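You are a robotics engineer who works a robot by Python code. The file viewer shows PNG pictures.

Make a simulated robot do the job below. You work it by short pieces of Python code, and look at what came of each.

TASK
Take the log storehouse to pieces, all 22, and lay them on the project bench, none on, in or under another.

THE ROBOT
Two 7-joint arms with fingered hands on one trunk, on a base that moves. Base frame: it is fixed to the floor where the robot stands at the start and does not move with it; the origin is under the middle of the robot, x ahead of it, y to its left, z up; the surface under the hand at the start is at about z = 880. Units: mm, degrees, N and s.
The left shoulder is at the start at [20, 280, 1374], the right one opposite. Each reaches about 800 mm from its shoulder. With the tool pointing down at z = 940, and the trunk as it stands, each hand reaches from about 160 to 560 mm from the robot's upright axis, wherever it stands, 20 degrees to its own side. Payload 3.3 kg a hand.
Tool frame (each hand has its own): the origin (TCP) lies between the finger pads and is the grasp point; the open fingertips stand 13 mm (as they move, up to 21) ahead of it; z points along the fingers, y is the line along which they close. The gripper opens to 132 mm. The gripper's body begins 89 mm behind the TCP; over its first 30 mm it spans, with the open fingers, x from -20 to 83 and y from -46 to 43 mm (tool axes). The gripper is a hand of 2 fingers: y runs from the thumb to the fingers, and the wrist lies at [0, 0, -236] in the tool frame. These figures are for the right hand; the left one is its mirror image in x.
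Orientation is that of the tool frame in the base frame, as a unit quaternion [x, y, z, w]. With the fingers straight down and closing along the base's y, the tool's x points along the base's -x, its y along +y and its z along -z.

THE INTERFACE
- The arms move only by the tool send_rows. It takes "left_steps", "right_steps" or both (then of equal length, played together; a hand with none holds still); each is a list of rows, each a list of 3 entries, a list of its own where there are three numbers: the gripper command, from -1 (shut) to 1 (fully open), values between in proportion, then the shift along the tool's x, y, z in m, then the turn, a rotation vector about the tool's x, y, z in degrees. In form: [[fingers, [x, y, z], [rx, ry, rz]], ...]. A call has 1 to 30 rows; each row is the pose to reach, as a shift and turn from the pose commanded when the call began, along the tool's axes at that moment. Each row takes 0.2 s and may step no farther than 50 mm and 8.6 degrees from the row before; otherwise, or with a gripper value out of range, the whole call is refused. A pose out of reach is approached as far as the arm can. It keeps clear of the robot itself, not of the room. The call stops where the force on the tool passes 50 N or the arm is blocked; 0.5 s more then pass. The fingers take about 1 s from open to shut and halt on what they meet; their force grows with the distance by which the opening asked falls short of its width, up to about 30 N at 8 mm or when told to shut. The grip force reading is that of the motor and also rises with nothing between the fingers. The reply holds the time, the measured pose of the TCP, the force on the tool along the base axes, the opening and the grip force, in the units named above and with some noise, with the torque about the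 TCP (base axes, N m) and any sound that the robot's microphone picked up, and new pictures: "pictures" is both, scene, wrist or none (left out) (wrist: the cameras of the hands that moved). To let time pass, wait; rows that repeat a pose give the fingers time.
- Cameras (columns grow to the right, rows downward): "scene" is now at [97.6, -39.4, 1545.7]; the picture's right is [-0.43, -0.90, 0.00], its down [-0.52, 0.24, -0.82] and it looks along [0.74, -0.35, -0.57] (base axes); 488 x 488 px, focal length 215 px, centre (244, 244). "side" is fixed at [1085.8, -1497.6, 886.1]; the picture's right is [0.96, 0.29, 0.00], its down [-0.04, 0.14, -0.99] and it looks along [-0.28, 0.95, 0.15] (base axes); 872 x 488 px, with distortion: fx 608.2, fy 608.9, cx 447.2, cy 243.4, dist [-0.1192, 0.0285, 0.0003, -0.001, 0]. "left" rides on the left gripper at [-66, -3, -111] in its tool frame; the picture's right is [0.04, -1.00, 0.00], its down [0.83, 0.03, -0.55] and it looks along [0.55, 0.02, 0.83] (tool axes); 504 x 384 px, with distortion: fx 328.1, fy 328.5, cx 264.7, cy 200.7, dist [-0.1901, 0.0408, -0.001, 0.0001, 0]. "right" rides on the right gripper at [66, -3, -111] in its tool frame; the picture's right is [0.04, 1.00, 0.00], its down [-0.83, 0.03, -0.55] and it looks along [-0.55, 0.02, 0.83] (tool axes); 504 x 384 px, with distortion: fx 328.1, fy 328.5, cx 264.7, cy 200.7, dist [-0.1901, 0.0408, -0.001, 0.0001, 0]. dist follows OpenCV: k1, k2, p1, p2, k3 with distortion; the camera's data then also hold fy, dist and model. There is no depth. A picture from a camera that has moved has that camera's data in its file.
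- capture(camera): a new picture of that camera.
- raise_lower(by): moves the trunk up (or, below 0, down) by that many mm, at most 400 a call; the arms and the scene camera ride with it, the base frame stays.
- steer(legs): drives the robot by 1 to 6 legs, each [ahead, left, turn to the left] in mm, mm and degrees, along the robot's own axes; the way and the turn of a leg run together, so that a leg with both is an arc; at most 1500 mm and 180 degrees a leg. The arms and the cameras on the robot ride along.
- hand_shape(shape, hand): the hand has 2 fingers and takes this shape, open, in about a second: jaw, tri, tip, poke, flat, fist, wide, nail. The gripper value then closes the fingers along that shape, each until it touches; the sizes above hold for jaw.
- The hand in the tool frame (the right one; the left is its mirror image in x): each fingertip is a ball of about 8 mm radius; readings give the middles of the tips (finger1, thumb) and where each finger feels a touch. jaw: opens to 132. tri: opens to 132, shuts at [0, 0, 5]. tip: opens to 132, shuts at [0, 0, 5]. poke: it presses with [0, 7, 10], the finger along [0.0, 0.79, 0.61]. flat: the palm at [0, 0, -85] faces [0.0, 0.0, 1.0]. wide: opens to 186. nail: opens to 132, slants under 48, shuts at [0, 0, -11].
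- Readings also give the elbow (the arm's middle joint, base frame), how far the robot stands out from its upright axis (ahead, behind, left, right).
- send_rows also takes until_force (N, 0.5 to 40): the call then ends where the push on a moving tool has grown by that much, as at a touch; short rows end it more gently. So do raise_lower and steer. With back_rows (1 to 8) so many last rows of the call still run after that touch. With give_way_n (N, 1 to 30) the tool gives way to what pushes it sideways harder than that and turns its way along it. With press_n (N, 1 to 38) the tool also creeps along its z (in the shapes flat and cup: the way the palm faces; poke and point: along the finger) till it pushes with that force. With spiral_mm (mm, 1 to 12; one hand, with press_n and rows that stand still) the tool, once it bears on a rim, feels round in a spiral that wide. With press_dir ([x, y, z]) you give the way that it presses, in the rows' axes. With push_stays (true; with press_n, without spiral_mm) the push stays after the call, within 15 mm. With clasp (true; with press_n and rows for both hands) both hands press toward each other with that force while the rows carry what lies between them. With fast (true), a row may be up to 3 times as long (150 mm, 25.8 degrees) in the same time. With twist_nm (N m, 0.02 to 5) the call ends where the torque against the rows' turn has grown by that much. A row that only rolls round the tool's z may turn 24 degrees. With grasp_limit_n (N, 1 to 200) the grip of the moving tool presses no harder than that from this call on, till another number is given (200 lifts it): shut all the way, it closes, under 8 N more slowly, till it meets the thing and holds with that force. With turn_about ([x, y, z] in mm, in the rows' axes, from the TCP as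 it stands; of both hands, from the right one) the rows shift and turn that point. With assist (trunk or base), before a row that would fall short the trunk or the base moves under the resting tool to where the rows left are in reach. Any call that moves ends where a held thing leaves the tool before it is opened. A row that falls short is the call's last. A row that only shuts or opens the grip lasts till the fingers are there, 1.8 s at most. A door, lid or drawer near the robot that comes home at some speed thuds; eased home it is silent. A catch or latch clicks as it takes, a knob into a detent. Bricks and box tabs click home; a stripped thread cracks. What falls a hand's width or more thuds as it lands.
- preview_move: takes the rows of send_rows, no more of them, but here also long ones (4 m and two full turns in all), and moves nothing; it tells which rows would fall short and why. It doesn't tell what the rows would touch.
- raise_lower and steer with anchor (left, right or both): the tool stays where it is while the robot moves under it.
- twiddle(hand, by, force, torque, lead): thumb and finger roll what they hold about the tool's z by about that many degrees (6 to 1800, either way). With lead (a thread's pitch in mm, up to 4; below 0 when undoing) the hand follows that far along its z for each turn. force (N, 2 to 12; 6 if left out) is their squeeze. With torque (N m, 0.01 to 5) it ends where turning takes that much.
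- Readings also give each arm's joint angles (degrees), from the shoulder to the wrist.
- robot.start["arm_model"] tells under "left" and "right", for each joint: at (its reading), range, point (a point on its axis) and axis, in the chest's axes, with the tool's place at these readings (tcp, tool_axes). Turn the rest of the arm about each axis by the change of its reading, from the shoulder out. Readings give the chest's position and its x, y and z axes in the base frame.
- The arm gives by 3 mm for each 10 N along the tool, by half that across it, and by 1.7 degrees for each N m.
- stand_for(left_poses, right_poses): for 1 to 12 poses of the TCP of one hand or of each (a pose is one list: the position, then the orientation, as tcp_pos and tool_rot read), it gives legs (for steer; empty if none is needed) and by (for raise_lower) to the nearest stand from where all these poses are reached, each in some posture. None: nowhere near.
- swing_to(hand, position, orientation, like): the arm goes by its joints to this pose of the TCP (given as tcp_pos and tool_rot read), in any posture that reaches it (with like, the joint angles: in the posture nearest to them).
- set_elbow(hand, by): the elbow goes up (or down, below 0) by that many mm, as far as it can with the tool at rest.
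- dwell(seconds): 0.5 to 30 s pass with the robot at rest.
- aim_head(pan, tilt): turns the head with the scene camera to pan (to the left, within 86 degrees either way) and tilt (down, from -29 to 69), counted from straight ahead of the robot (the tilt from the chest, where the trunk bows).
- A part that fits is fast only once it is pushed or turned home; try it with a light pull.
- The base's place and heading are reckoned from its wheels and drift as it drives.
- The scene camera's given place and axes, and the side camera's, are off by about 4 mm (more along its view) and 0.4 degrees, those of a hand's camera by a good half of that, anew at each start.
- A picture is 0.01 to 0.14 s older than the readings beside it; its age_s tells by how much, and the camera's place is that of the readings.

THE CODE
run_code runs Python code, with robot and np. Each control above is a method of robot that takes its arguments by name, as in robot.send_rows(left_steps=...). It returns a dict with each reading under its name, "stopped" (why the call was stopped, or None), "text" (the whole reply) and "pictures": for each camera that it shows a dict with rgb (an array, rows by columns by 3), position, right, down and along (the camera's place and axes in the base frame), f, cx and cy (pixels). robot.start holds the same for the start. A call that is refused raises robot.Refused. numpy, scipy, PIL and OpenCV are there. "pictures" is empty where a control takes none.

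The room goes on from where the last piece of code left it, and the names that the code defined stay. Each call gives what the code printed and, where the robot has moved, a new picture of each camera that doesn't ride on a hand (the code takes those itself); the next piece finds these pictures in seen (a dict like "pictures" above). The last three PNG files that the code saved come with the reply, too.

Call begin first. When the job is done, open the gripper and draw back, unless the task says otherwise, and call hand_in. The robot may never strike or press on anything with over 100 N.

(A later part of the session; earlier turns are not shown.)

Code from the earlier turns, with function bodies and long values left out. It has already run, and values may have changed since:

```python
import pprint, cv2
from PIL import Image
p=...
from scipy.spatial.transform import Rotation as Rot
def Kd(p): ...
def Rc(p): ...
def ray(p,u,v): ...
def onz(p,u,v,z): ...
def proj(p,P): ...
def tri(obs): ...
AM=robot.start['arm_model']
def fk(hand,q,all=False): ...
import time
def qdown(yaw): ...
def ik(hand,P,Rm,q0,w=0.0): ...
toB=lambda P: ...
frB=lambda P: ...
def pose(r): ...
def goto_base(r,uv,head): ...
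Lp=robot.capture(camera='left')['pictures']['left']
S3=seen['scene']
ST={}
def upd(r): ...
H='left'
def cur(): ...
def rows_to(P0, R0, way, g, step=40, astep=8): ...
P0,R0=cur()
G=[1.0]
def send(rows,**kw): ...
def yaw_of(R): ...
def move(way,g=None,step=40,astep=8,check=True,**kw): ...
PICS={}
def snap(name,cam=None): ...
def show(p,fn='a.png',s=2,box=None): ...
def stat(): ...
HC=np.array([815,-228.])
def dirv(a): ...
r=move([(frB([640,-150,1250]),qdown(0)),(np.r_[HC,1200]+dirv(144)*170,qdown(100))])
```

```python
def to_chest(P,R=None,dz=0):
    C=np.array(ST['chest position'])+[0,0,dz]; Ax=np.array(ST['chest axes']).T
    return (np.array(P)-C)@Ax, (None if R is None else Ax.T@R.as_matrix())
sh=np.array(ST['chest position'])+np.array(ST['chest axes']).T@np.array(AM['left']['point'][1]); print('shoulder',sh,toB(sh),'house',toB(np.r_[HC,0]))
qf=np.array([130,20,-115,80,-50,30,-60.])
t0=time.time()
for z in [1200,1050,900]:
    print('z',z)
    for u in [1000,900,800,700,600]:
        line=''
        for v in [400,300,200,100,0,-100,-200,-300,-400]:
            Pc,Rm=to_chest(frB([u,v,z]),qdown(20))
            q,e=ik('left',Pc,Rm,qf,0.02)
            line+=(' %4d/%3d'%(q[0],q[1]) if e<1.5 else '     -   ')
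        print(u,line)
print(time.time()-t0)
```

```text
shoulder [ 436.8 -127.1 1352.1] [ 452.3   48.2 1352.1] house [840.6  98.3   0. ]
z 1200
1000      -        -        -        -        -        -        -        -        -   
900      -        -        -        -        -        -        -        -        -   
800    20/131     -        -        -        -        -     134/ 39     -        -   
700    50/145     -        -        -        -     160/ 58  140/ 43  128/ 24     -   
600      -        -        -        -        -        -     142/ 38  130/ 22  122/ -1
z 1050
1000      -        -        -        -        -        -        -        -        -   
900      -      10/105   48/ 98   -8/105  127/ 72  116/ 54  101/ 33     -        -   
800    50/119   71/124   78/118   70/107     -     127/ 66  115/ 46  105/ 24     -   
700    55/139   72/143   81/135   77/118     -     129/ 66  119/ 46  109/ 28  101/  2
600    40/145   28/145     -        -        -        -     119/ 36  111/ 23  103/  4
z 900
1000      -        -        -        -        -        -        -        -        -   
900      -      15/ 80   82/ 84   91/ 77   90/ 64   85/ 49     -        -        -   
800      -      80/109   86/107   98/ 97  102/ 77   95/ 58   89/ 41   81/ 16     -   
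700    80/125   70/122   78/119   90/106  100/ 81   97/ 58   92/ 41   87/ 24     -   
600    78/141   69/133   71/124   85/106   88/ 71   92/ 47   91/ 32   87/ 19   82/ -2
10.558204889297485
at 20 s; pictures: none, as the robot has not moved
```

```python
r=upd(robot.raise_lower(by=100)); stat()
def prev(way):
    P0,R0=cur(); rows=rows_to(P0,R0,[(np.array(P,float),R) for P,R in way],G[0],49,8.5)
    try: return robot.preview_move(**{H+'_steps':rows})['text'].split('\n')[0][:230]
    except Exception as e: return 'ERR '+str(e)[:100]
r=move([(frB([700,-130,1200]),qdown(-20))]); stat()
for nm,P,y in [('right view',np.r_[HC,1170]+dirv(-126)*170,-126),('front',np.r_[HC,1150]+dirv(144)*170,144),('top-36',np.r_[HC,1150],-36),('top54',np.r_[HC,1150],54),('top144',np.r_[HC,1150],144),('left',np.r_[HC,1150]+dirv(54)*150,54)]:
    print(nm,prev([(P,qdown(y))]))
```

```text
tcp [ 288.8 -540.7 1373.4] B [ 472.4 -390.7 1373.4] yaw -80.3 q [147.0, -10.8, -138.1, 77.2, -38.2, 66.3, -84.9] elb [394.4, -307.6, 1679.4] F [-0.2, -0.5, 0.8] gap 131.9 grip 0.0 chest [157.0, -159.0, 1451.3]
tcp [ 600.8 -384.2 1203.6] B [ 701.7 -127.5 1203.6] yaw -19.9 q [137.3, 60.3, -137.6, 124.6, -74.0, 14.7, -62.7] elb [699.1, -207.1, 1556.9] F [1.2, 0.2, 0.0] gap 131.9 grip 0.0 chest [158.7, -157.7, 1451.2]
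right view left hand would fall short: row 11, 12, 13 (row 11: joint 3, 7 at its end (1 is at the shoulder); short by 6.0 mm and 5.0 degrees; another posture of the arm reaches the last pose; with assist the robot looks for a place from whic
front left hand would fall short: row 6, 7, 8, 9, 10, 11, 12, 13, 14, 15, 16, 17, 18, 19, 20 (row 6: joint 3, 5 at its end (1 is at the shoulder); short by 4.0 mm and 2.0 degrees; another posture of the arm reaches the last pose; with a
top-36 left hand would fall short: row 2, 3, 4, 5, 6 (row 2: joint 3, 5 at its end (1 is at the shoulder); short by 8.0 mm and 0.0 degrees; another posture of the arm reaches the last pose; with assist the robot looks for a place from wh
top54 left hand would fall short: row 3, 4, 5, 6, 7, 8, 9 (row 3: joint 3, 5 at its end (1 is at the shoulder); short by 8.0 mm and 2.0 degrees; another posture of the arm reaches the last pose; with assist the robot looks for a place f
top144 left hand would fall short: row 7, 8, 9, 10, 11, 12, 13, 14, 15, 16, 17, 18, 19, 20 (row 7: joint 3, 5 at its end (1 is at the shoulder); short by 10.0 mm and 5.0 degrees; another posture of the arm reaches the last pose; with ass
left left hand would fall short: row 2, 3, 4, 5, 6, 7, 8, 9 (row 2: joint 3, 5 at its end (1 is at the shoulder); short by 19.0 mm and 3.0 degrees; another posture of the arm reaches the last pose; with assist the robot looks for a pla
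at 25 s; pictures: scene, side
```

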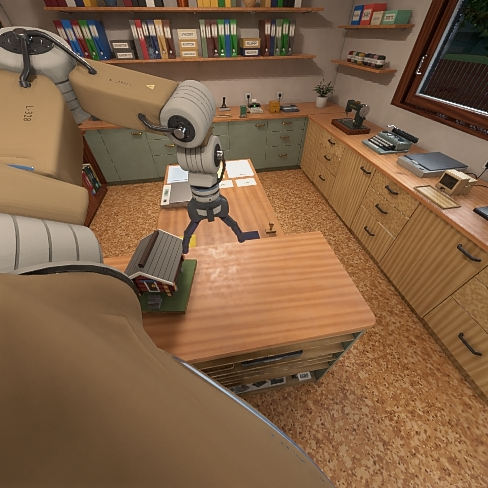

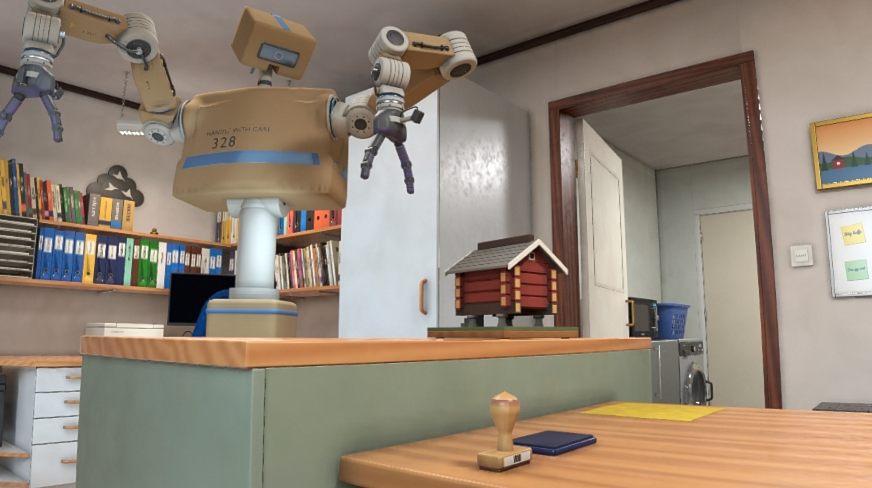

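```python
def fkj(hand,q):
    m=AM[hand]; R=np.eye(3); t=np.zeros(3); pts=[];ax=[]
    for i in range(7):
        a=np.array(m['axis'][i]);a=a/np.linalg.norm(a);p=np.array(m['point'][i])
        pts.append(R@p+t); ax.append(R@a)
        Ri=cv2.Rodrigues(a*np.radians(q[i]-m['at'][i]))[0]
        t=t+R@(p-Ri@p); R=R@Ri
    P=R@np.array(m['tcp'])+t; Rt=R@np.array(m['tool_axes']).T
    pts=np.array(pts);ax=np.array(ax)
    J=np.vstack([np.cross(ax,P-pts).T,ax.T*300])*np.pi/180
    return P,Rt,J,pts
def ik2(hand,P,Rm,q0,it=80,free7=True):
    rg=np.array(AM[hand]['range'],float)
    if free7: rg[6]=[-400,400]
    lo,hi=rg[:,0],rg[:,1]; q=np.array(q0,float)
    for k in range(it):
        p,R,J,_=fkj(hand,q)
        e=np.r_[P-p,cv2.Rodrigues(Rm@R.T)[0].ravel()*300]
        Jp=J.T@np.linalg.inv(J@J.T+0.05*np.eye(6))
        g=(1/np.maximum(q-lo,1)**2-1/np.maximum(hi-q,1)**2)*3000; g[6]=0
        g=np.clip(g,-4,4)*(k<it-12)
        dq=Jp@e+(np.eye(7)-Jp@J)@g
        dq*=min(1,10/max(1e-9,np.abs(dq).max())); q=np.clip(q+dq,lo,hi)
    p,R,J,_=fkj(hand,q)
    return q,np.linalg.norm(np.r_[P-p,cv2.Rodrigues(Rm@R.T)[0].ravel()*300]),np.minimum(q-lo,hi-q)[:6].min()
qB=np.array([110,25,115,90,50,20,0.])
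t0=time.time()
for z,dz in [(1150,0),(1150,-100),(1000,-100),(900,-100),(900,-180)]:
    print('z',z,'dz',dz)
    for u in [1000,900,800,700,600]:
        line=''
        for v in [400,300,200,100,0,-100,-200,-300,-400]:
            Pc,Rm=to_chest(frB([u,v,z]),qdown(20),dz)
            q,e,mg=ik2('left',Pc,Rm,qB,40)
            line+=(' %3d/%3d/%3d m%2d|'%(q[0],q[1],q[2],mg) if e<1.5 else '        -       |')
        print('%4d'%u,line)
print(time.time()-t0)
```

```text
z 1150 dz 0
1000         -       |        -       |        -       |        -       |        -       |        -       |        -       |        -       |        -       |
 900         -       | 148/ 72/ 90 m21| 129/ 55/106 m36| 121/ 40/114 m32| 114/ 29/119 m27| 110/ 22/127 m19| 106/ 22/143 m 3|        -       |        -       |
 800         -       | 137/ 60/ 82 m28| 129/ 44/ 97 m35| 123/ 29/108 m32| 118/ 14/116 m30| 115/  3/123 m23| 113/ -1/130 m16| 107/  1/141 m 5|        -       |
 700         -       | 135/ 58/ 74 m24| 131/ 42/ 89 m16| 126/ 25/105 m 7| 122/  6/118 m 7| 118/-10/125 m12| 117/-19/131 m 3| 113/-18/137 m 4|        -       |
 600         -       | 132/ 67/ 63 m13|        -       |        -       |        -       |        -       |        -       |        -       |        -       |
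z 1150 dz -100
1000         -       |        -       |        -       | 129/ 57/141 m 5|        -       |        -       |        -       |        -       |        -       |
 900         -       | 167/ 60/ 82 m 2| 145/ 47/ 93 m24| 137/ 34/104 m32| 131/ 25/114 m32| 126/ 20/125 m21| 120/ 21/145 m 1|        -       |        -       |
 800         -       | 148/ 50/ 66 m19| 141/ 34/ 82 m28| 136/ 20/ 95 m31| 133/  8/107 m31| 130/  0/118 m23| 127/ -1/129 m17| 120/  3/146 m 0|        -       |
 700         -       | 144/ 47/ 56 m17| 140/ 28/ 71 m15| 135/ 10/ 86 m 5| 135/ -5/102 m 6| 134/-16/116 m 6| 132/-20/127 m 2| 129/-16/141 m 5|        -       |
 600         -       | 152/ 47/ 39 m15|        -       |        -       |        -       |        -       |        -       |        -       |        -       |
z 1000 dz -100
1000         -       |        -       |        -       |        -       |        -       |        -       |        -       |        -       |        -       |
 900         -       | 134/ 78/107 m35| 117/ 59/116 m30| 109/ 43/119 m27| 105/ 30/123 m23| 102/ 23/129 m17|  97/ 23/147 m 0|        -       |        -       |
 800  110/ 93/ 89 m 5| 129/ 65/ 93 m32| 121/ 49/106 m38| 114/ 33/115 m31| 108/ 16/120 m26| 107/  5/126 m20| 105/  0/131 m15|  99/  2/141 m 5|        -       |
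 700  117/ 83/ 80 m 9| 129/ 64/ 85 m28| 124/ 49/100 m20| 117/ 31/115 m11| 112/  9/124 m11| 111/ -7/130 m15| 109/-17/132 m 5| 105/-18/135 m 4|        -       |
 600  111/ 88/ 80 m 5| 123/ 72/ 79 m17| 130/ 59/ 90 m 2|        -       |        -       | 114/-21/140 m 1|        -       |        -       |        -       |
z 900 dz -100
1000         -       |        -       |        -       |        -       |        -       |        -       |        -       |        -       |        -       |
 900         -       |        -       |        -       |  83/ 47/135 m11|  84/ 34/132 m14|  83/ 28/138 m 8|        -       |        -       |        -       |
 800  125/100/116 m30| 107/ 77/128 m18|  93/ 56/131 m15|  90/ 36/129 m17|  89/ 19/128 m18|  89/  7/129 m17|  88/  2/132 m14|        -       |        -       |
 700  116/ 93/106 m34| 116/ 77/113 m33| 101/ 59/130 m16|  92/ 34/134 m12|  92/ 12/135 m11|  94/ -3/138 m 8|  92/-15/134 m 7|  88/-15/133 m 7|        -       |
 600  110/ 96/105 m29| 116/ 84/108 m33| 110/ 73/126 m17|  89/ 44/147 m 0|  89/  7/147 m 0|  94/-17/146 m 0|        -       |        -       |        -       |
z 900 dz -180
1000         -       |        -       |        -       |        -       |        -       |        -       |        -       |        -       |        -       |
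 900         -       | 130/ 80/115 m31| 111/ 60/120 m26| 105/ 44/122 m24| 101/ 31/125 m21|  98/ 24/130 m16|        -       |        -       |        -       |
 800  110/ 93/ 98 m13| 125/ 67/ 98 m34| 117/ 51/110 m36| 109/ 34/118 m28| 105/ 17/122 m24| 104/  6/127 m19| 102/  0/131 m15|  96/  3/141 m 5|        -       |
 700  114/ 84/ 86 m14| 125/ 66/ 91 m30| 121/ 51/105 m22| 112/ 32/119 m13| 108/ 10/127 m14| 108/ -6/132 m14| 106/-17/133 m 5| 102/-18/135 m 4|        -       |
 600  109/ 89/ 86 m10| 120/ 74/ 86 m20| 126/ 62/ 96 m 4|        -       |        -       | 110/-20/141 m 2|        -       |        -       |        -       |
6.644499778747559
at 25 s; pictures: none, as the robot has not moved
```

```python
r=move([(frB([700,-250,1280]),qdown(-20))]); stat()
T=frB([790,-160,1260])
Pc,Rm=to_chest(T,qdown(20)); q,e,mg=ik2('left',Pc,Rm,qB); print(q,e,mg)
try:
    r=upd(robot.swing_to(hand='left',position=[float(x) for x in T],orientation=[float(x) for x in qdown(20).as_quat()],like=[float(x) for x in q])); print(r['stopped']); stat()
except robot.Refused as e: print('refused',e)
```

```text
tcp [ 548.4 -496.8 1280.3] B [ 695.9 -251.6 1280.3] yaw -20.1 q [132.8, 35.3, -128.9, 97.2, -74.6, 31.8, -65.4] elb [616.2, -293.7, 1607.6] F [-0.2, 0.6, 0.1] gap 131.9 grip 0.1 chest [159.8, -159.1, 1450.9]
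[131.   -3.5 124.4  97.6  53.5  36.6   6.8] 8.526512829121202e-14 19.498493218356916
refused it found no way there; nothing moved
at 26 s; pictures: scene, side
```

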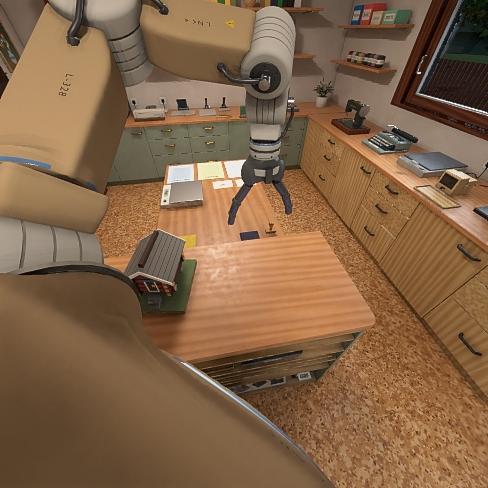

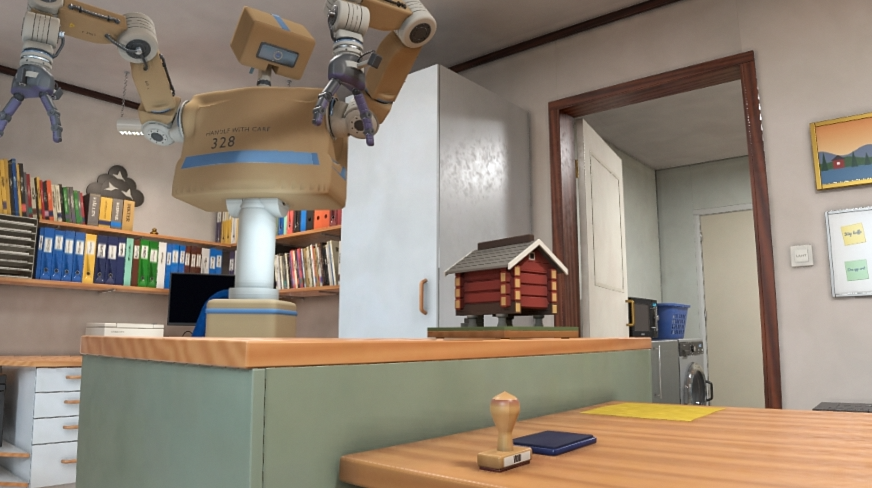

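```python
def q2world(q,hand='left'):
    P,R,_,pts=fkj(hand,np.array(q,float)); C=np.array(ST['chest position']); Ax=np.array(ST['chest axes']).T
    return C+Ax@P,Rot.from_matrix(Ax@R)
seq=[[118,32,-122,70,-55,25,-50],[105,30,-115,45,-35,15,-35],[97,27,-60,35,-10,10,-20],[92,25,0,30,0,0,0],[97,20,60,35,10,10,0],[108,14,112,48,28,18,0],[120,5,120,72,42,28,4],list(q)]
for s in seq: print(toB(q2world(s)[0]))
for s in seq:
    P,R=q2world(s)
    try:
        r=upd(robot.swing_to(hand='left',position=[float(x) for x in P],orientation=[float(x) for x in R.as_quat()],like=[float(x) for x in s])); print(r['stopped'],ST['left_joint angles'])
        if r['stopped']: break
    except robot.Refused as e: print('refused',e); break
stat()
```

```text
[ 750.8 -411.4 1283.4]
[ 877.4 -500.2 1315.9]
[ 878.5 -551.5 1658.7]
[1072.7 -346.1 1730.7]
[1178.3 -117.7 1632.5]
[1115.3 -166.7 1331.9]
[ 966.2 -173.3 1276.2]
[ 790. -160. 1260.]
None [118.0, 33.4, -119.7, 71.1, -57.3, 24.0, -51.1]
None [104.8, 32.2, -111.8, 47.8, -36.8, 12.6, -36.9]
None [98.1, 29.6, -65.2, 39.4, -7.9, 8.2, -14.8]
None [89.9, 26.8, -3.8, 34.9, 0.8, -2.9, 5.0]
None [94.7, 20.2, 53.9, 37.8, 13.4, 6.9, 6.6]
None [107.7, 13.4, 108.6, 49.1, 31.1, 15.8, 2.3]
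None [119.4, 4.1, 117.0, 73.2, 45.0, 26.1, 5.0]
None [129.6, -4.6, 121.2, 98.3, 56.8, 35.0, 6.9]
tcp [ 670.3 -448.  1259.8] B [ 790.2 -160.1 1259.8] yaw 19.9 q [129.6, -4.6, 121.2, 98.3, 56.8, 35.0, 6.9] elb [476.6, -355.8, 1628.3] F [-0.1, 0.4, -0.6] gap 131.9 grip 0.1 chest [159.7, -159.5, 1451.7]
at 43 s; pictures: scene, side
```

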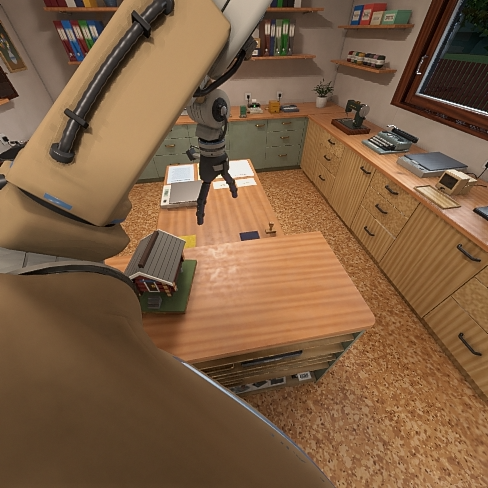

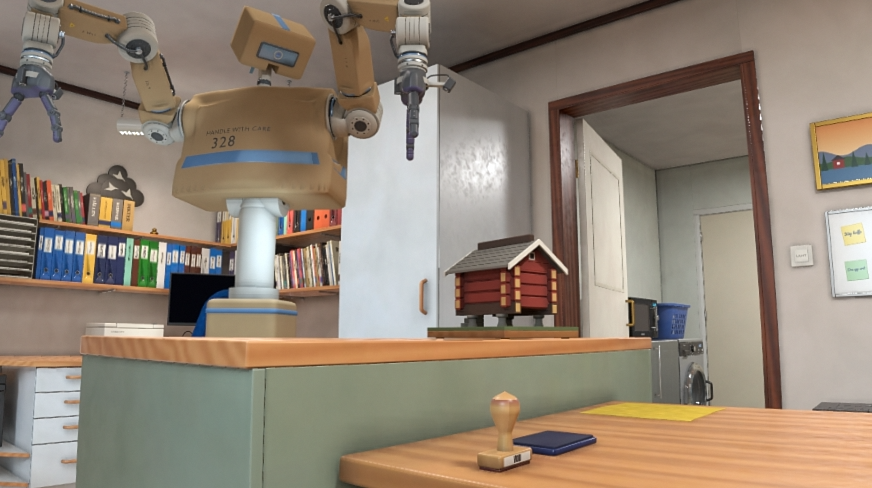

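```python
r=move([(np.r_[HC,1200]+dirv(-126)*170,qdown(-50)),(np.r_[HC,1150]+dirv(-126)*170,qdown(-120))]); stat()
p=snap('r1'); show(p,'a.png')
r=move([(np.r_[HC,1200]+dirv(-126)*100,qdown(-80)),(np.r_[HC,1180]+dirv(-36)*40,qdown(-36))]); stat()
p=snap('b1'); show(p,'b.png')
r=move([(np.r_[HC,1170]+dirv(54)*130,qdown(54))]); stat()
p=snap('l1'); show(p,'c.png')
```

```text
tcp [ 713.7 -365.6 1149.5] B [ 799.1  -67.4 1149.5] yaw -120.0 q [104.8, 2.6, 105.8, 104.3, 70.8, 10.4, -146.3] elb [525.4, -397.9, 1520.2] F [0.0, 0.1, 0.5] gap 131.9 grip 0.1 chest [158.3, -159.7, 1450.9]
tcp [ 848.5 -251.7 1179. ] B [ 880.5   89.1 1179. ] yaw -36.0 q [118.0, 33.6, 102.9, 86.3, 62.3, 24.3, -79.1] elb [651.6, -292.6, 1555.2] F [-0.8, 0.1, 0.5] gap 131.9 grip 0.0 chest [159.5, -157.5, 1453.7]
tcp [ 889.8 -120.7 1170.5] B [ 869.1  226.  1170.5] yaw 54.0 q [139.3, 52.4, 96.8, 80.7, 44.2, 34.3, -11.9] elb [698.0, -186.4, 1565.0] F [-0.4, 0.1, -1.3] gap 131.9 grip 0.0 chest [161.0, -156.1, 1452.0]
at 53 s; pictures: scene, side, a.png, b.png, c.png
```

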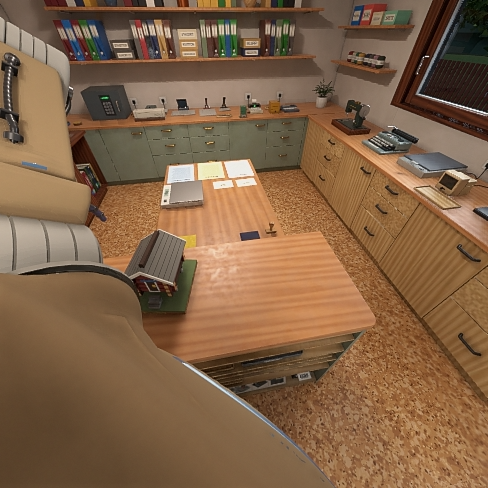

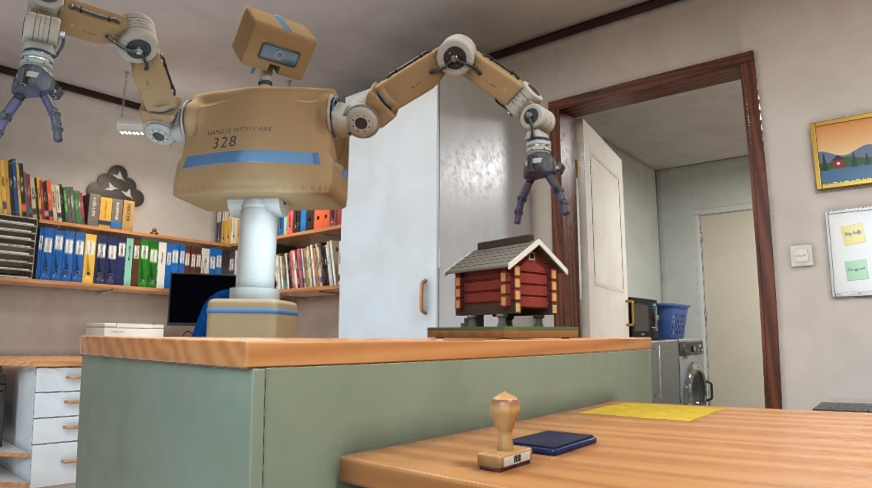

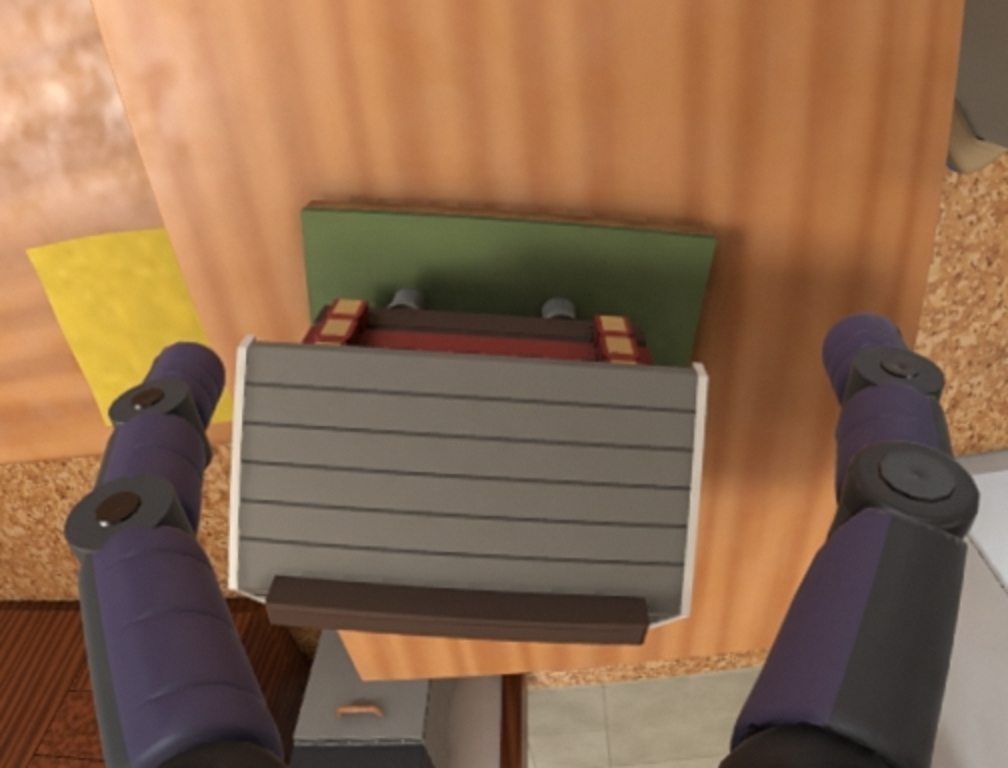

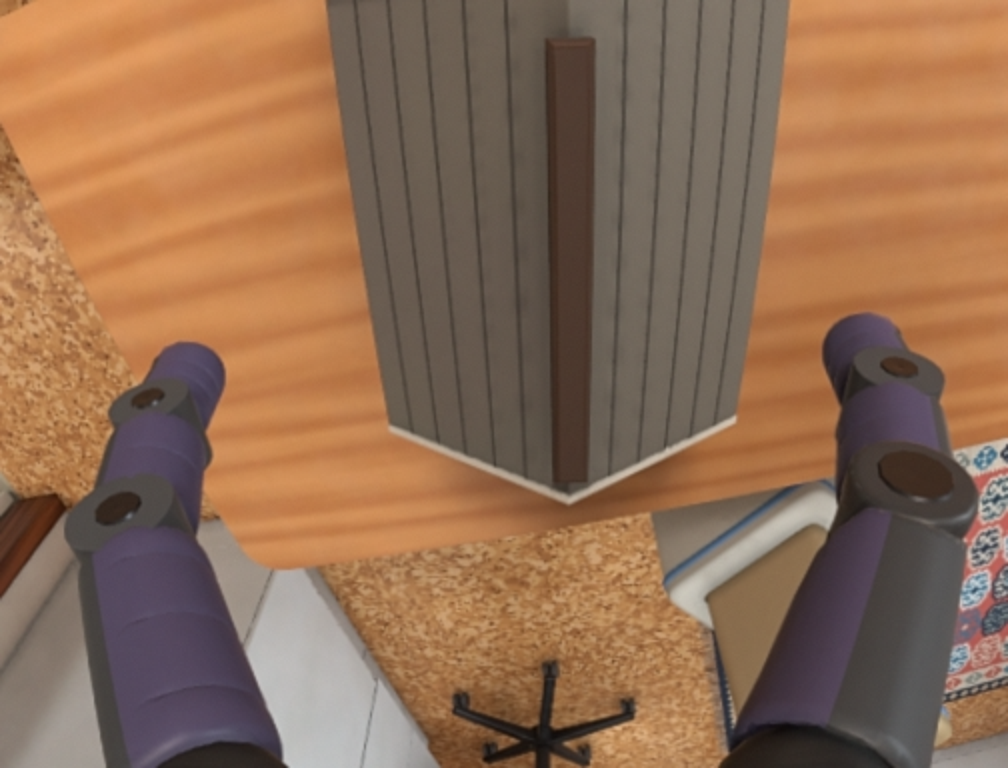

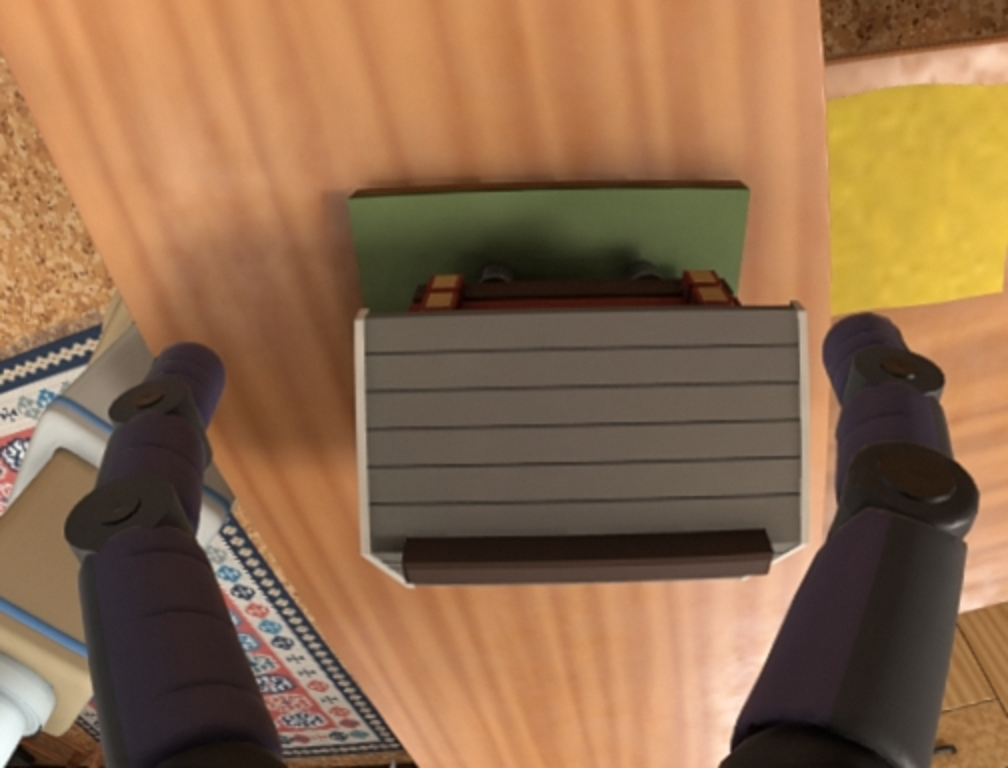

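```python
def T2(*obs,s=2):
    X,res=tri([(PICS[n],u/s-.5+.5/s,v/s-.5+.5/s) for n,u,v in obs]); return X,res
def Z2(n,u,v,z,s=2): return onz(PICS[n],u/s-.5+.5/s,v/s-.5+.5/s,z)
print('apex front',T2(('r1',690,614),('l1',362,555),('b1',569,503)))
print('apex back',T2(('r1',229,587),('l1',808,545)))
print('eave LF',T2(('l1',355,318),('b1',389,432)))
print('eave RF',T2(('r1',708,377),('b1',736,421)))
print('ridge RB',T2(('r1',266,597),('l1',769,574),('b1',595,42)))
print('ridge LB',T2(('r1',268,620),('l1',773,556),('b1',546,42)))
print('ridge RF',T2(('r1',648,625),('l1',408,584),('b1',587,482)))
print('ridge LF',T2(('r1',643,643),('l1',403,566),('b1',555,482)))
for z in (895,900,905):
    c=[Z2('r1',302,208,z),Z2('r1',717,238,z),Z2('l1',349,198,z),Z2('l1',749,188,z)]
    print(z,c,np.mean(c,0),np.linalg.norm(c[0]-c[1]),np.linalg.norm(c[1]-c[2]),np.linalg.norm(c[2]-c[3]),np.linalg.norm(c[3]-c[0]),np.degrees(np.arctan2(*(c[0]-c[1])[1::-1])),np.degrees(np.arctan2(*(c[3]-c[2])[1::-1])))
# front view
for P,R in [(np.r_[HC,1150]+dirv(144)*110,qdown(144)),(np.r_[HC,1150]+dirv(144)*140,qdown(144))]: print(prev([(P,R)]))
```

```text
apex front (array([ 742.5, -189. , 1082.2]), [array([1.2, 2.2]), array([-0.1, -1.2]), array([ 1.9, -1.8])])
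apex back (array([ 899.9, -311. , 1081.9]), [array([ 1. , -0.3]), array([0.9, 0.3])])
eave LF (array([ 795.9, -119.3, 1030.6]), [array([-0.5,  0.4]), array([-0.2, -0.5])])
eave RF (array([ 690.3, -257.6, 1024.4]), [array([1.7, 1.1]), array([ 0.5, -1.7])])
ridge RB (array([ 880.2, -301.6, 1091.4]), [array([2.4, 2.5]), array([-0.4, -1.7]), array([ 4.7, -4.2])])
ridge LB (array([ 888.1, -291.1, 1093. ]), [array([3.6, 2.5]), array([ 1.2, -1.8]), array([ 5.6, -3.8])])
ridge RF (array([ 755.9, -206.8, 1093.5]), [array([1.6, 2.4]), array([-0.2, -1.1]), array([ 2. , -2.4])])
ridge LF (array([ 763.1, -197. , 1093.7]), [array([1.3, 2.4]), array([ 0.1, -1.6]), array([ 2.3, -1.7])])
895 [array([ 845.9, -400.3,  895. ]), array([ 652.8, -254.9,  895. ]), array([778.4, -87.1, 895. ]), array([ 971. , -230.8,  895. ])] [ 812.  -243.3  895. ] 241.689254467035 209.61188851023044 240.24377834513862 210.64535120156307 -36.96892879216435 -36.7245768810055
900 [array([ 843.6, -400.6,  900. ]), array([ 653.2, -257.2,  900. ]), array([780.4, -86.9, 900. ]), array([ 970.4, -228.7,  900. ])] [ 811.9 -243.3  900. ] 238.37390118216487 212.58835060708 237.12696752073364 213.6079120910886 -36.968928792164355 -36.7245768810055
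905 [array([ 841.3, -400.9,  905. ]), array([ 653.5, -259.5,  905. ]), array([782.4, -86.7, 905. ]), array([ 969.9, -226.6,  905. ])] [ 811.8 -243.4  905. ] 235.0585478972947 215.56502291731428 234.01015669632864 216.5704730718655 -36.968928792164355 -36.7245768810055
every row is in reach
every row is in reach
at 53 s; pictures: scene, side
```

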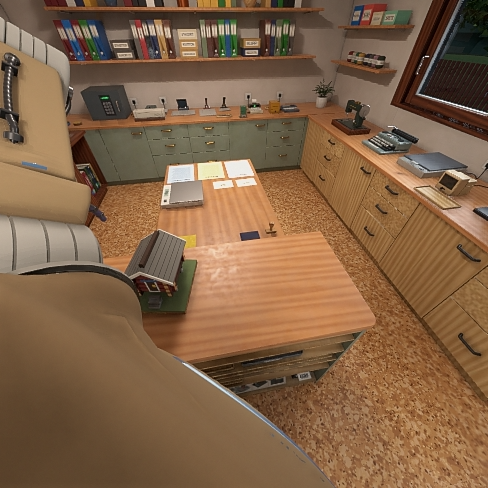

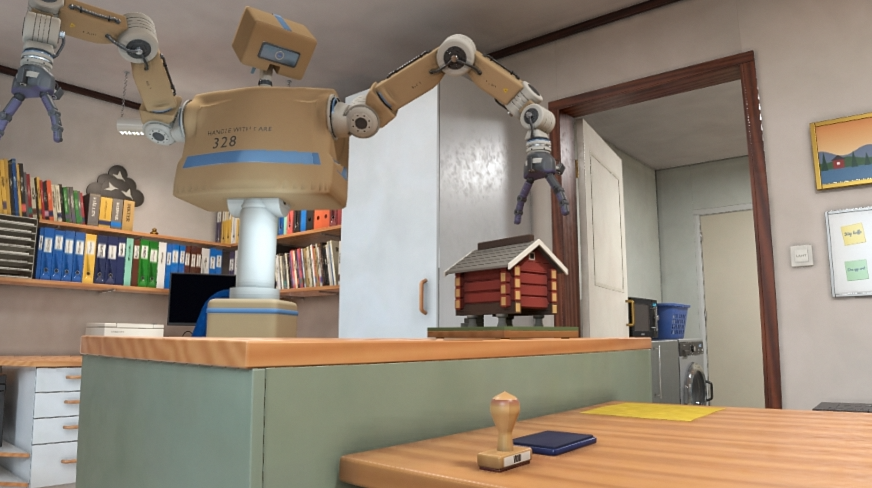

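```python
HC=np.array([822,-249.]); HA=-37.2
r=move([(np.r_[HC,1160]+dirv(143)*160,qdown(143))]); stat()
p=snap('f1'); show(p,'a.png')
# tilt: tool leans forward so the camera looks flatter
def tilt(yaw,deg): return qdown(yaw)*Rot.from_euler('y',deg,degrees=True)
for d,back,z,t in [(0,170,1080,0),(0,170,1100,20),(0,150,1090,20),(0,150,1070,30)]:
    print(back,z,t,prev([(np.r_[HC,z]+dirv(143)*back,tilt(143,t))]))
print(tilt(143,20).as_matrix()[:,2])
```

```text
tcp [ 695.1 -157.7 1159.2] B [ 703.   117.9 1159.2] yaw 143.0 q [145.6, 31.1, 104.9, 136.2, 26.1, 4.7, 60.0] elb [629.4, -233.6, 1645.2] F [0.3, 0.2, 0.2] gap 131.9 grip 0.0 chest [160.1, -158.0, 1452.6]
170 1080 0 every row is in reach
170 1100 20 left hand would fall short: row 3 (row 3: joint 1, 4 at its end (1 is at the shoulder); short by 10.0 mm and 3.0 degrees; the last pose is in reach with the trunk moved by -300.0 mm; with assist the robot looks for a place from wh
150 1090 20 every row is in reach
150 1070 30 every row is in reach
[ 0.3 -0.2 -0.9]
at 56 s; pictures: scene, side, a.png
```

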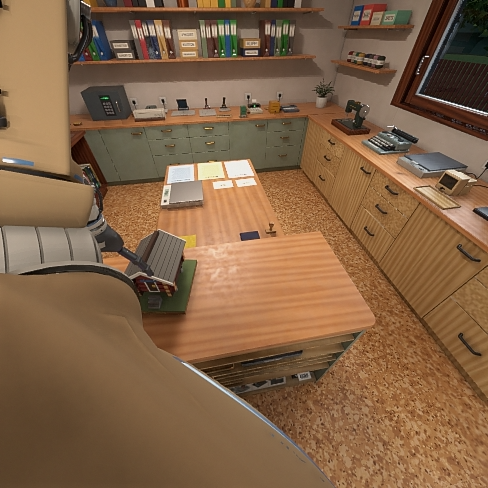

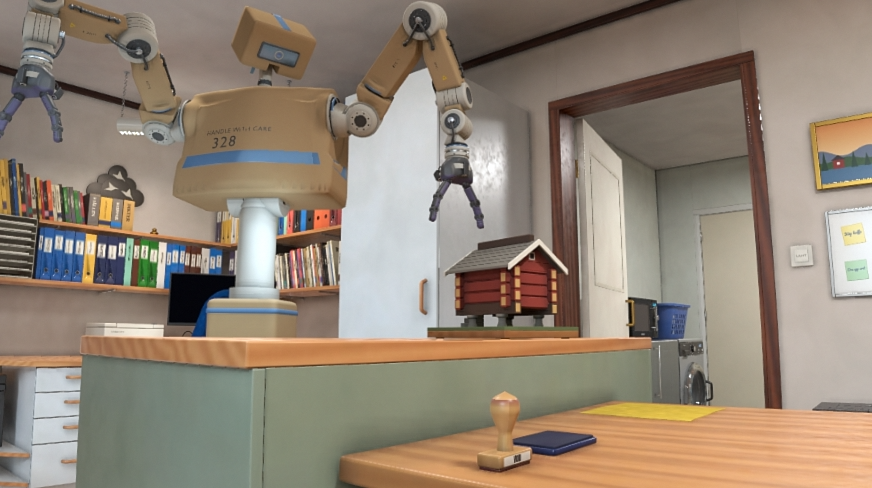

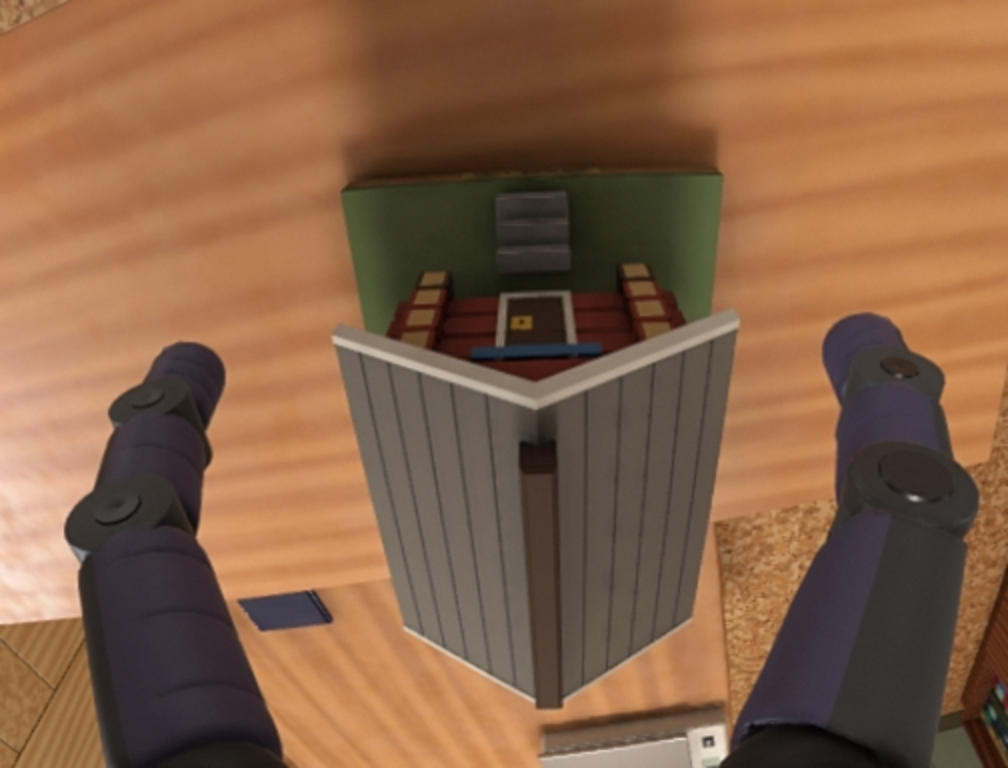

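```python
r=move([(np.r_[HC,1090]+dirv(143)*165,tilt(143,8)),(np.r_[HC,1030]+dirv(143)*150,tilt(143,28))]); stat()
p=snap('f2'); Image.fromarray(p['rgb'][::-1,::-1]).resize((1512,1152),Image.BICUBIC).save('a.png'); show(p,'b.png')
```

```text
tcp [ 702.1 -155.7 1028.6] B [ 708.7  122.4 1028.6] yaw 143.2 q [148.1, 83.2, 102.4, 132.0, 57.4, -43.8, 9.9] elb [723.1, -85.3, 1456.0] F [-0.2, -0.4, -0.1] gap 131.9 grip 0.0 chest [160.6, -154.5, 1452.2]
at 58 s; pictures: scene, side, a.png, b.png
```

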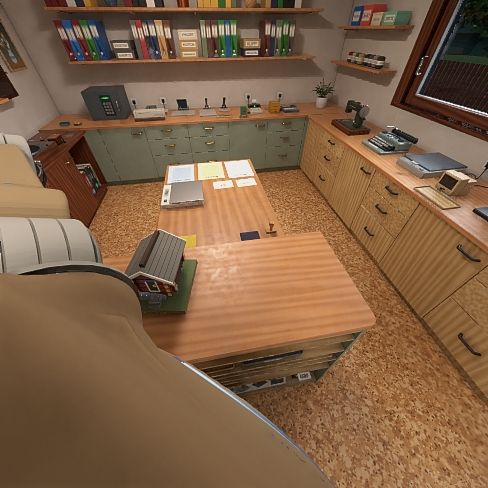

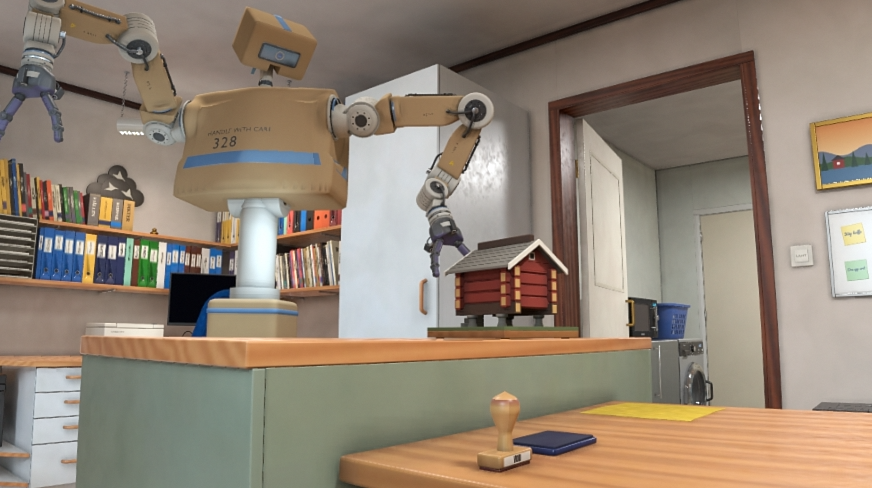

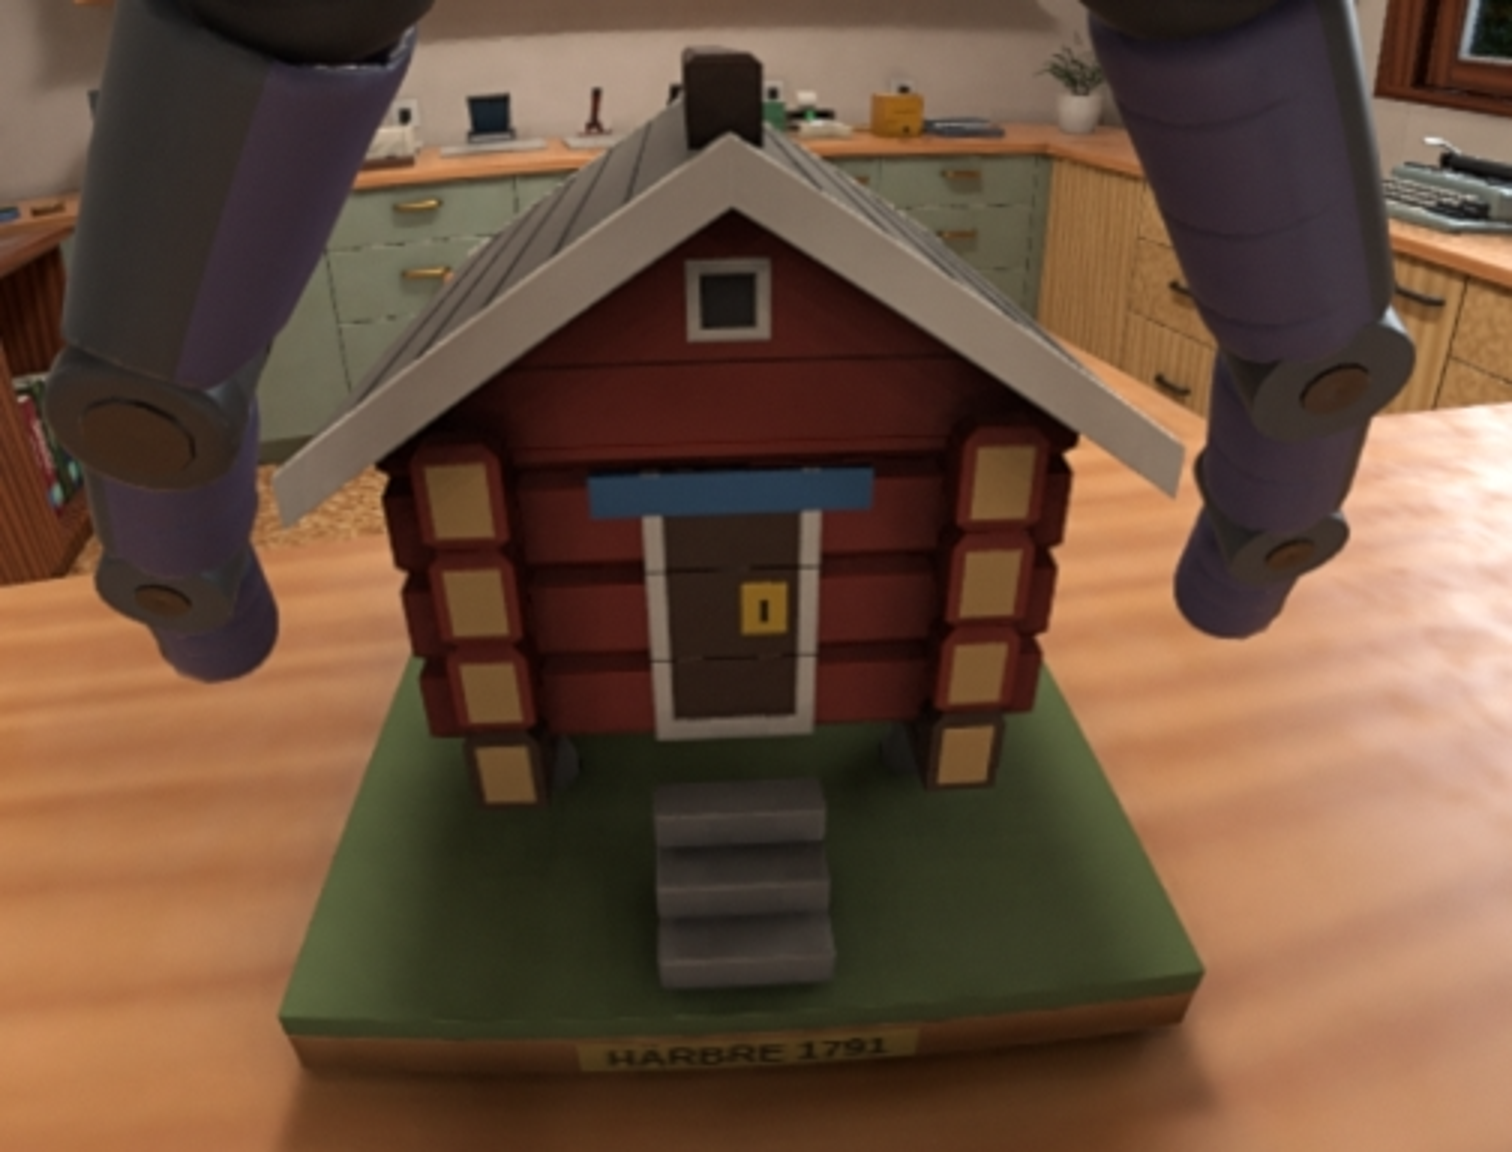

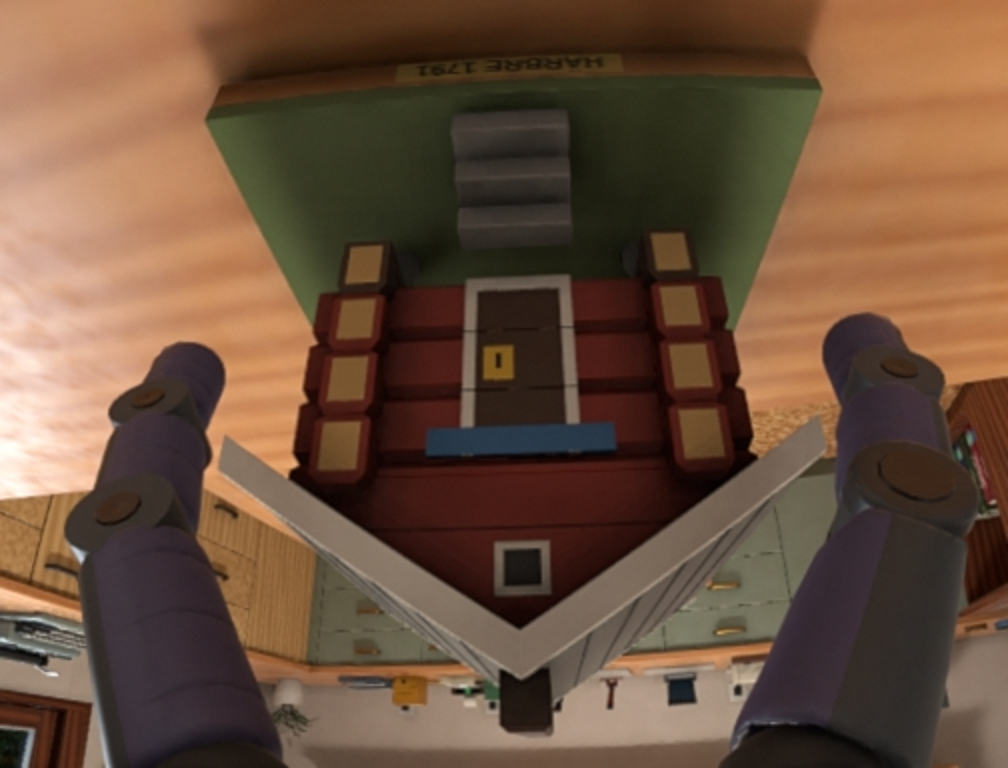

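```python
r=move([(np.r_[HC,1090]+dirv(143)*165,tilt(143,8)),(np.r_[HC,1160]+dirv(143)*150,qdown(143))]); stat()
def crops(items,fn,half=14,s=8,ncol=6):
    tiles=[]
    for n,u,v in items:
        im=PICS[n]['rgb']; x=u/2-.25;y=v/2-.25
        M=np.array([[s,0,-s*x+half*s],[0,s,-s*y+half*s]],float)
        t=cv2.warpAffine(im,M,(2*half*s,2*half*s),flags=cv2.INTER_CUBIC)
        t=np.clip((t/255.)**0.7*255,0,255).astype(np.uint8)
        c=half*s; cv2.drawMarker(t,(c,c),(0,255,255),cv2.MARKER_CROSS,9,1); cv2.putText(t,'%s %d,%d'%(n,u,v),(2,12),0,.45,(255,255,255),1)
        tiles.append(t)
    while len(tiles)%ncol: tiles.append(np.zeros_like(tiles[0]))
    Image.fromarray(np.vstack([np.hstack(tiles[i:i+ncol]) for i in range(0,len(tiles),ncol)])).save(fn)
OBS={'PRF':[('r1',717,238),('f1',342,191),('f2',206,121)],
'PLF':[('l1',349,198),('f1',722,178),('f2',822,91)],
'AF':[('f2',521,678),('f1',538,403),('b1',569,503),('r1',690,614),('l1',362,555)],
'AB':[('r1',229,587),('l1',808,545)],
'ELF':[('l1',355,318),('b1',389,432),('f1',739,322),('f2',825,450)],
'ERF':[('r1',708,377),('b1',736,421),('f1',334,336),('f2',219,468)],
'ERB':[('r1',238,347),('f1',404,627)],
'ELB':[('l1',807,313),('f1',693,620)],
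'RRB':[('r1',266,597),('l1',769,574),('b1',595,42),('f1',538,707)],
'RLB':[('r1',268,620),('l1',773,556),('b1',546,42),('f1',562,707)],
}
crops([o for k in OBS for o in OBS[k]],'a.png')
p=PICS['f1'];P,R=p['tcp']
print(proj(p,[P+R.apply(t) for t in ST['left_fingertips']])*2)
for n in ['r1','l1','b1','f1','f2']:
    p=PICS[n];P,R=p['tcp']; print(n,R.inv().apply(p['position']-P),np.round(R.as_matrix().T@Rc(p),3).T.tolist())
```

```text
tcp [ 701.8 -158.6 1163. ] B [ 709.5  119.6 1163. ] yaw 142.7 q [148.1, 31.4, 104.8, 134.7, 24.1, 6.6, 59.8] elb [627.9, -225.0, 1648.0] F [0.4, -0.7, 0.2] gap 131.9 grip 0.1 chest [158.3, -156.3, 1453.2]
[[186.6 383.6]
 [870.2 361.5]]
r1 [ -66.    -1.8 -109.8] [[0.041, -0.999, 0.001], [0.832, 0.033, -0.554], [0.554, 0.023, 0.832]]
l1 [ -65.4   -3.6 -109.8] [[0.042, -0.999, -0.002], [0.832, 0.036, -0.553], [0.552, 0.022, 0.833]]
b1 [ -64.7   -1.3 -111.4] [[0.043, -0.999, 0.0], [0.833, 0.036, -0.553], [0.552, 0.024, 0.833]]
f1 [ -69.1   -3.8 -111. ] [[0.039, -0.999, -0.001], [0.833, 0.033, -0.552], [0.551, 0.021, 0.834]]
f2 [ -66.9   -2.4 -111.2] [[0.042, -0.999, 0.001], [0.833, 0.035, -0.553], [0.552, 0.025, 0.833]]
at 60 s; pictures: scene, side, a.png
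```

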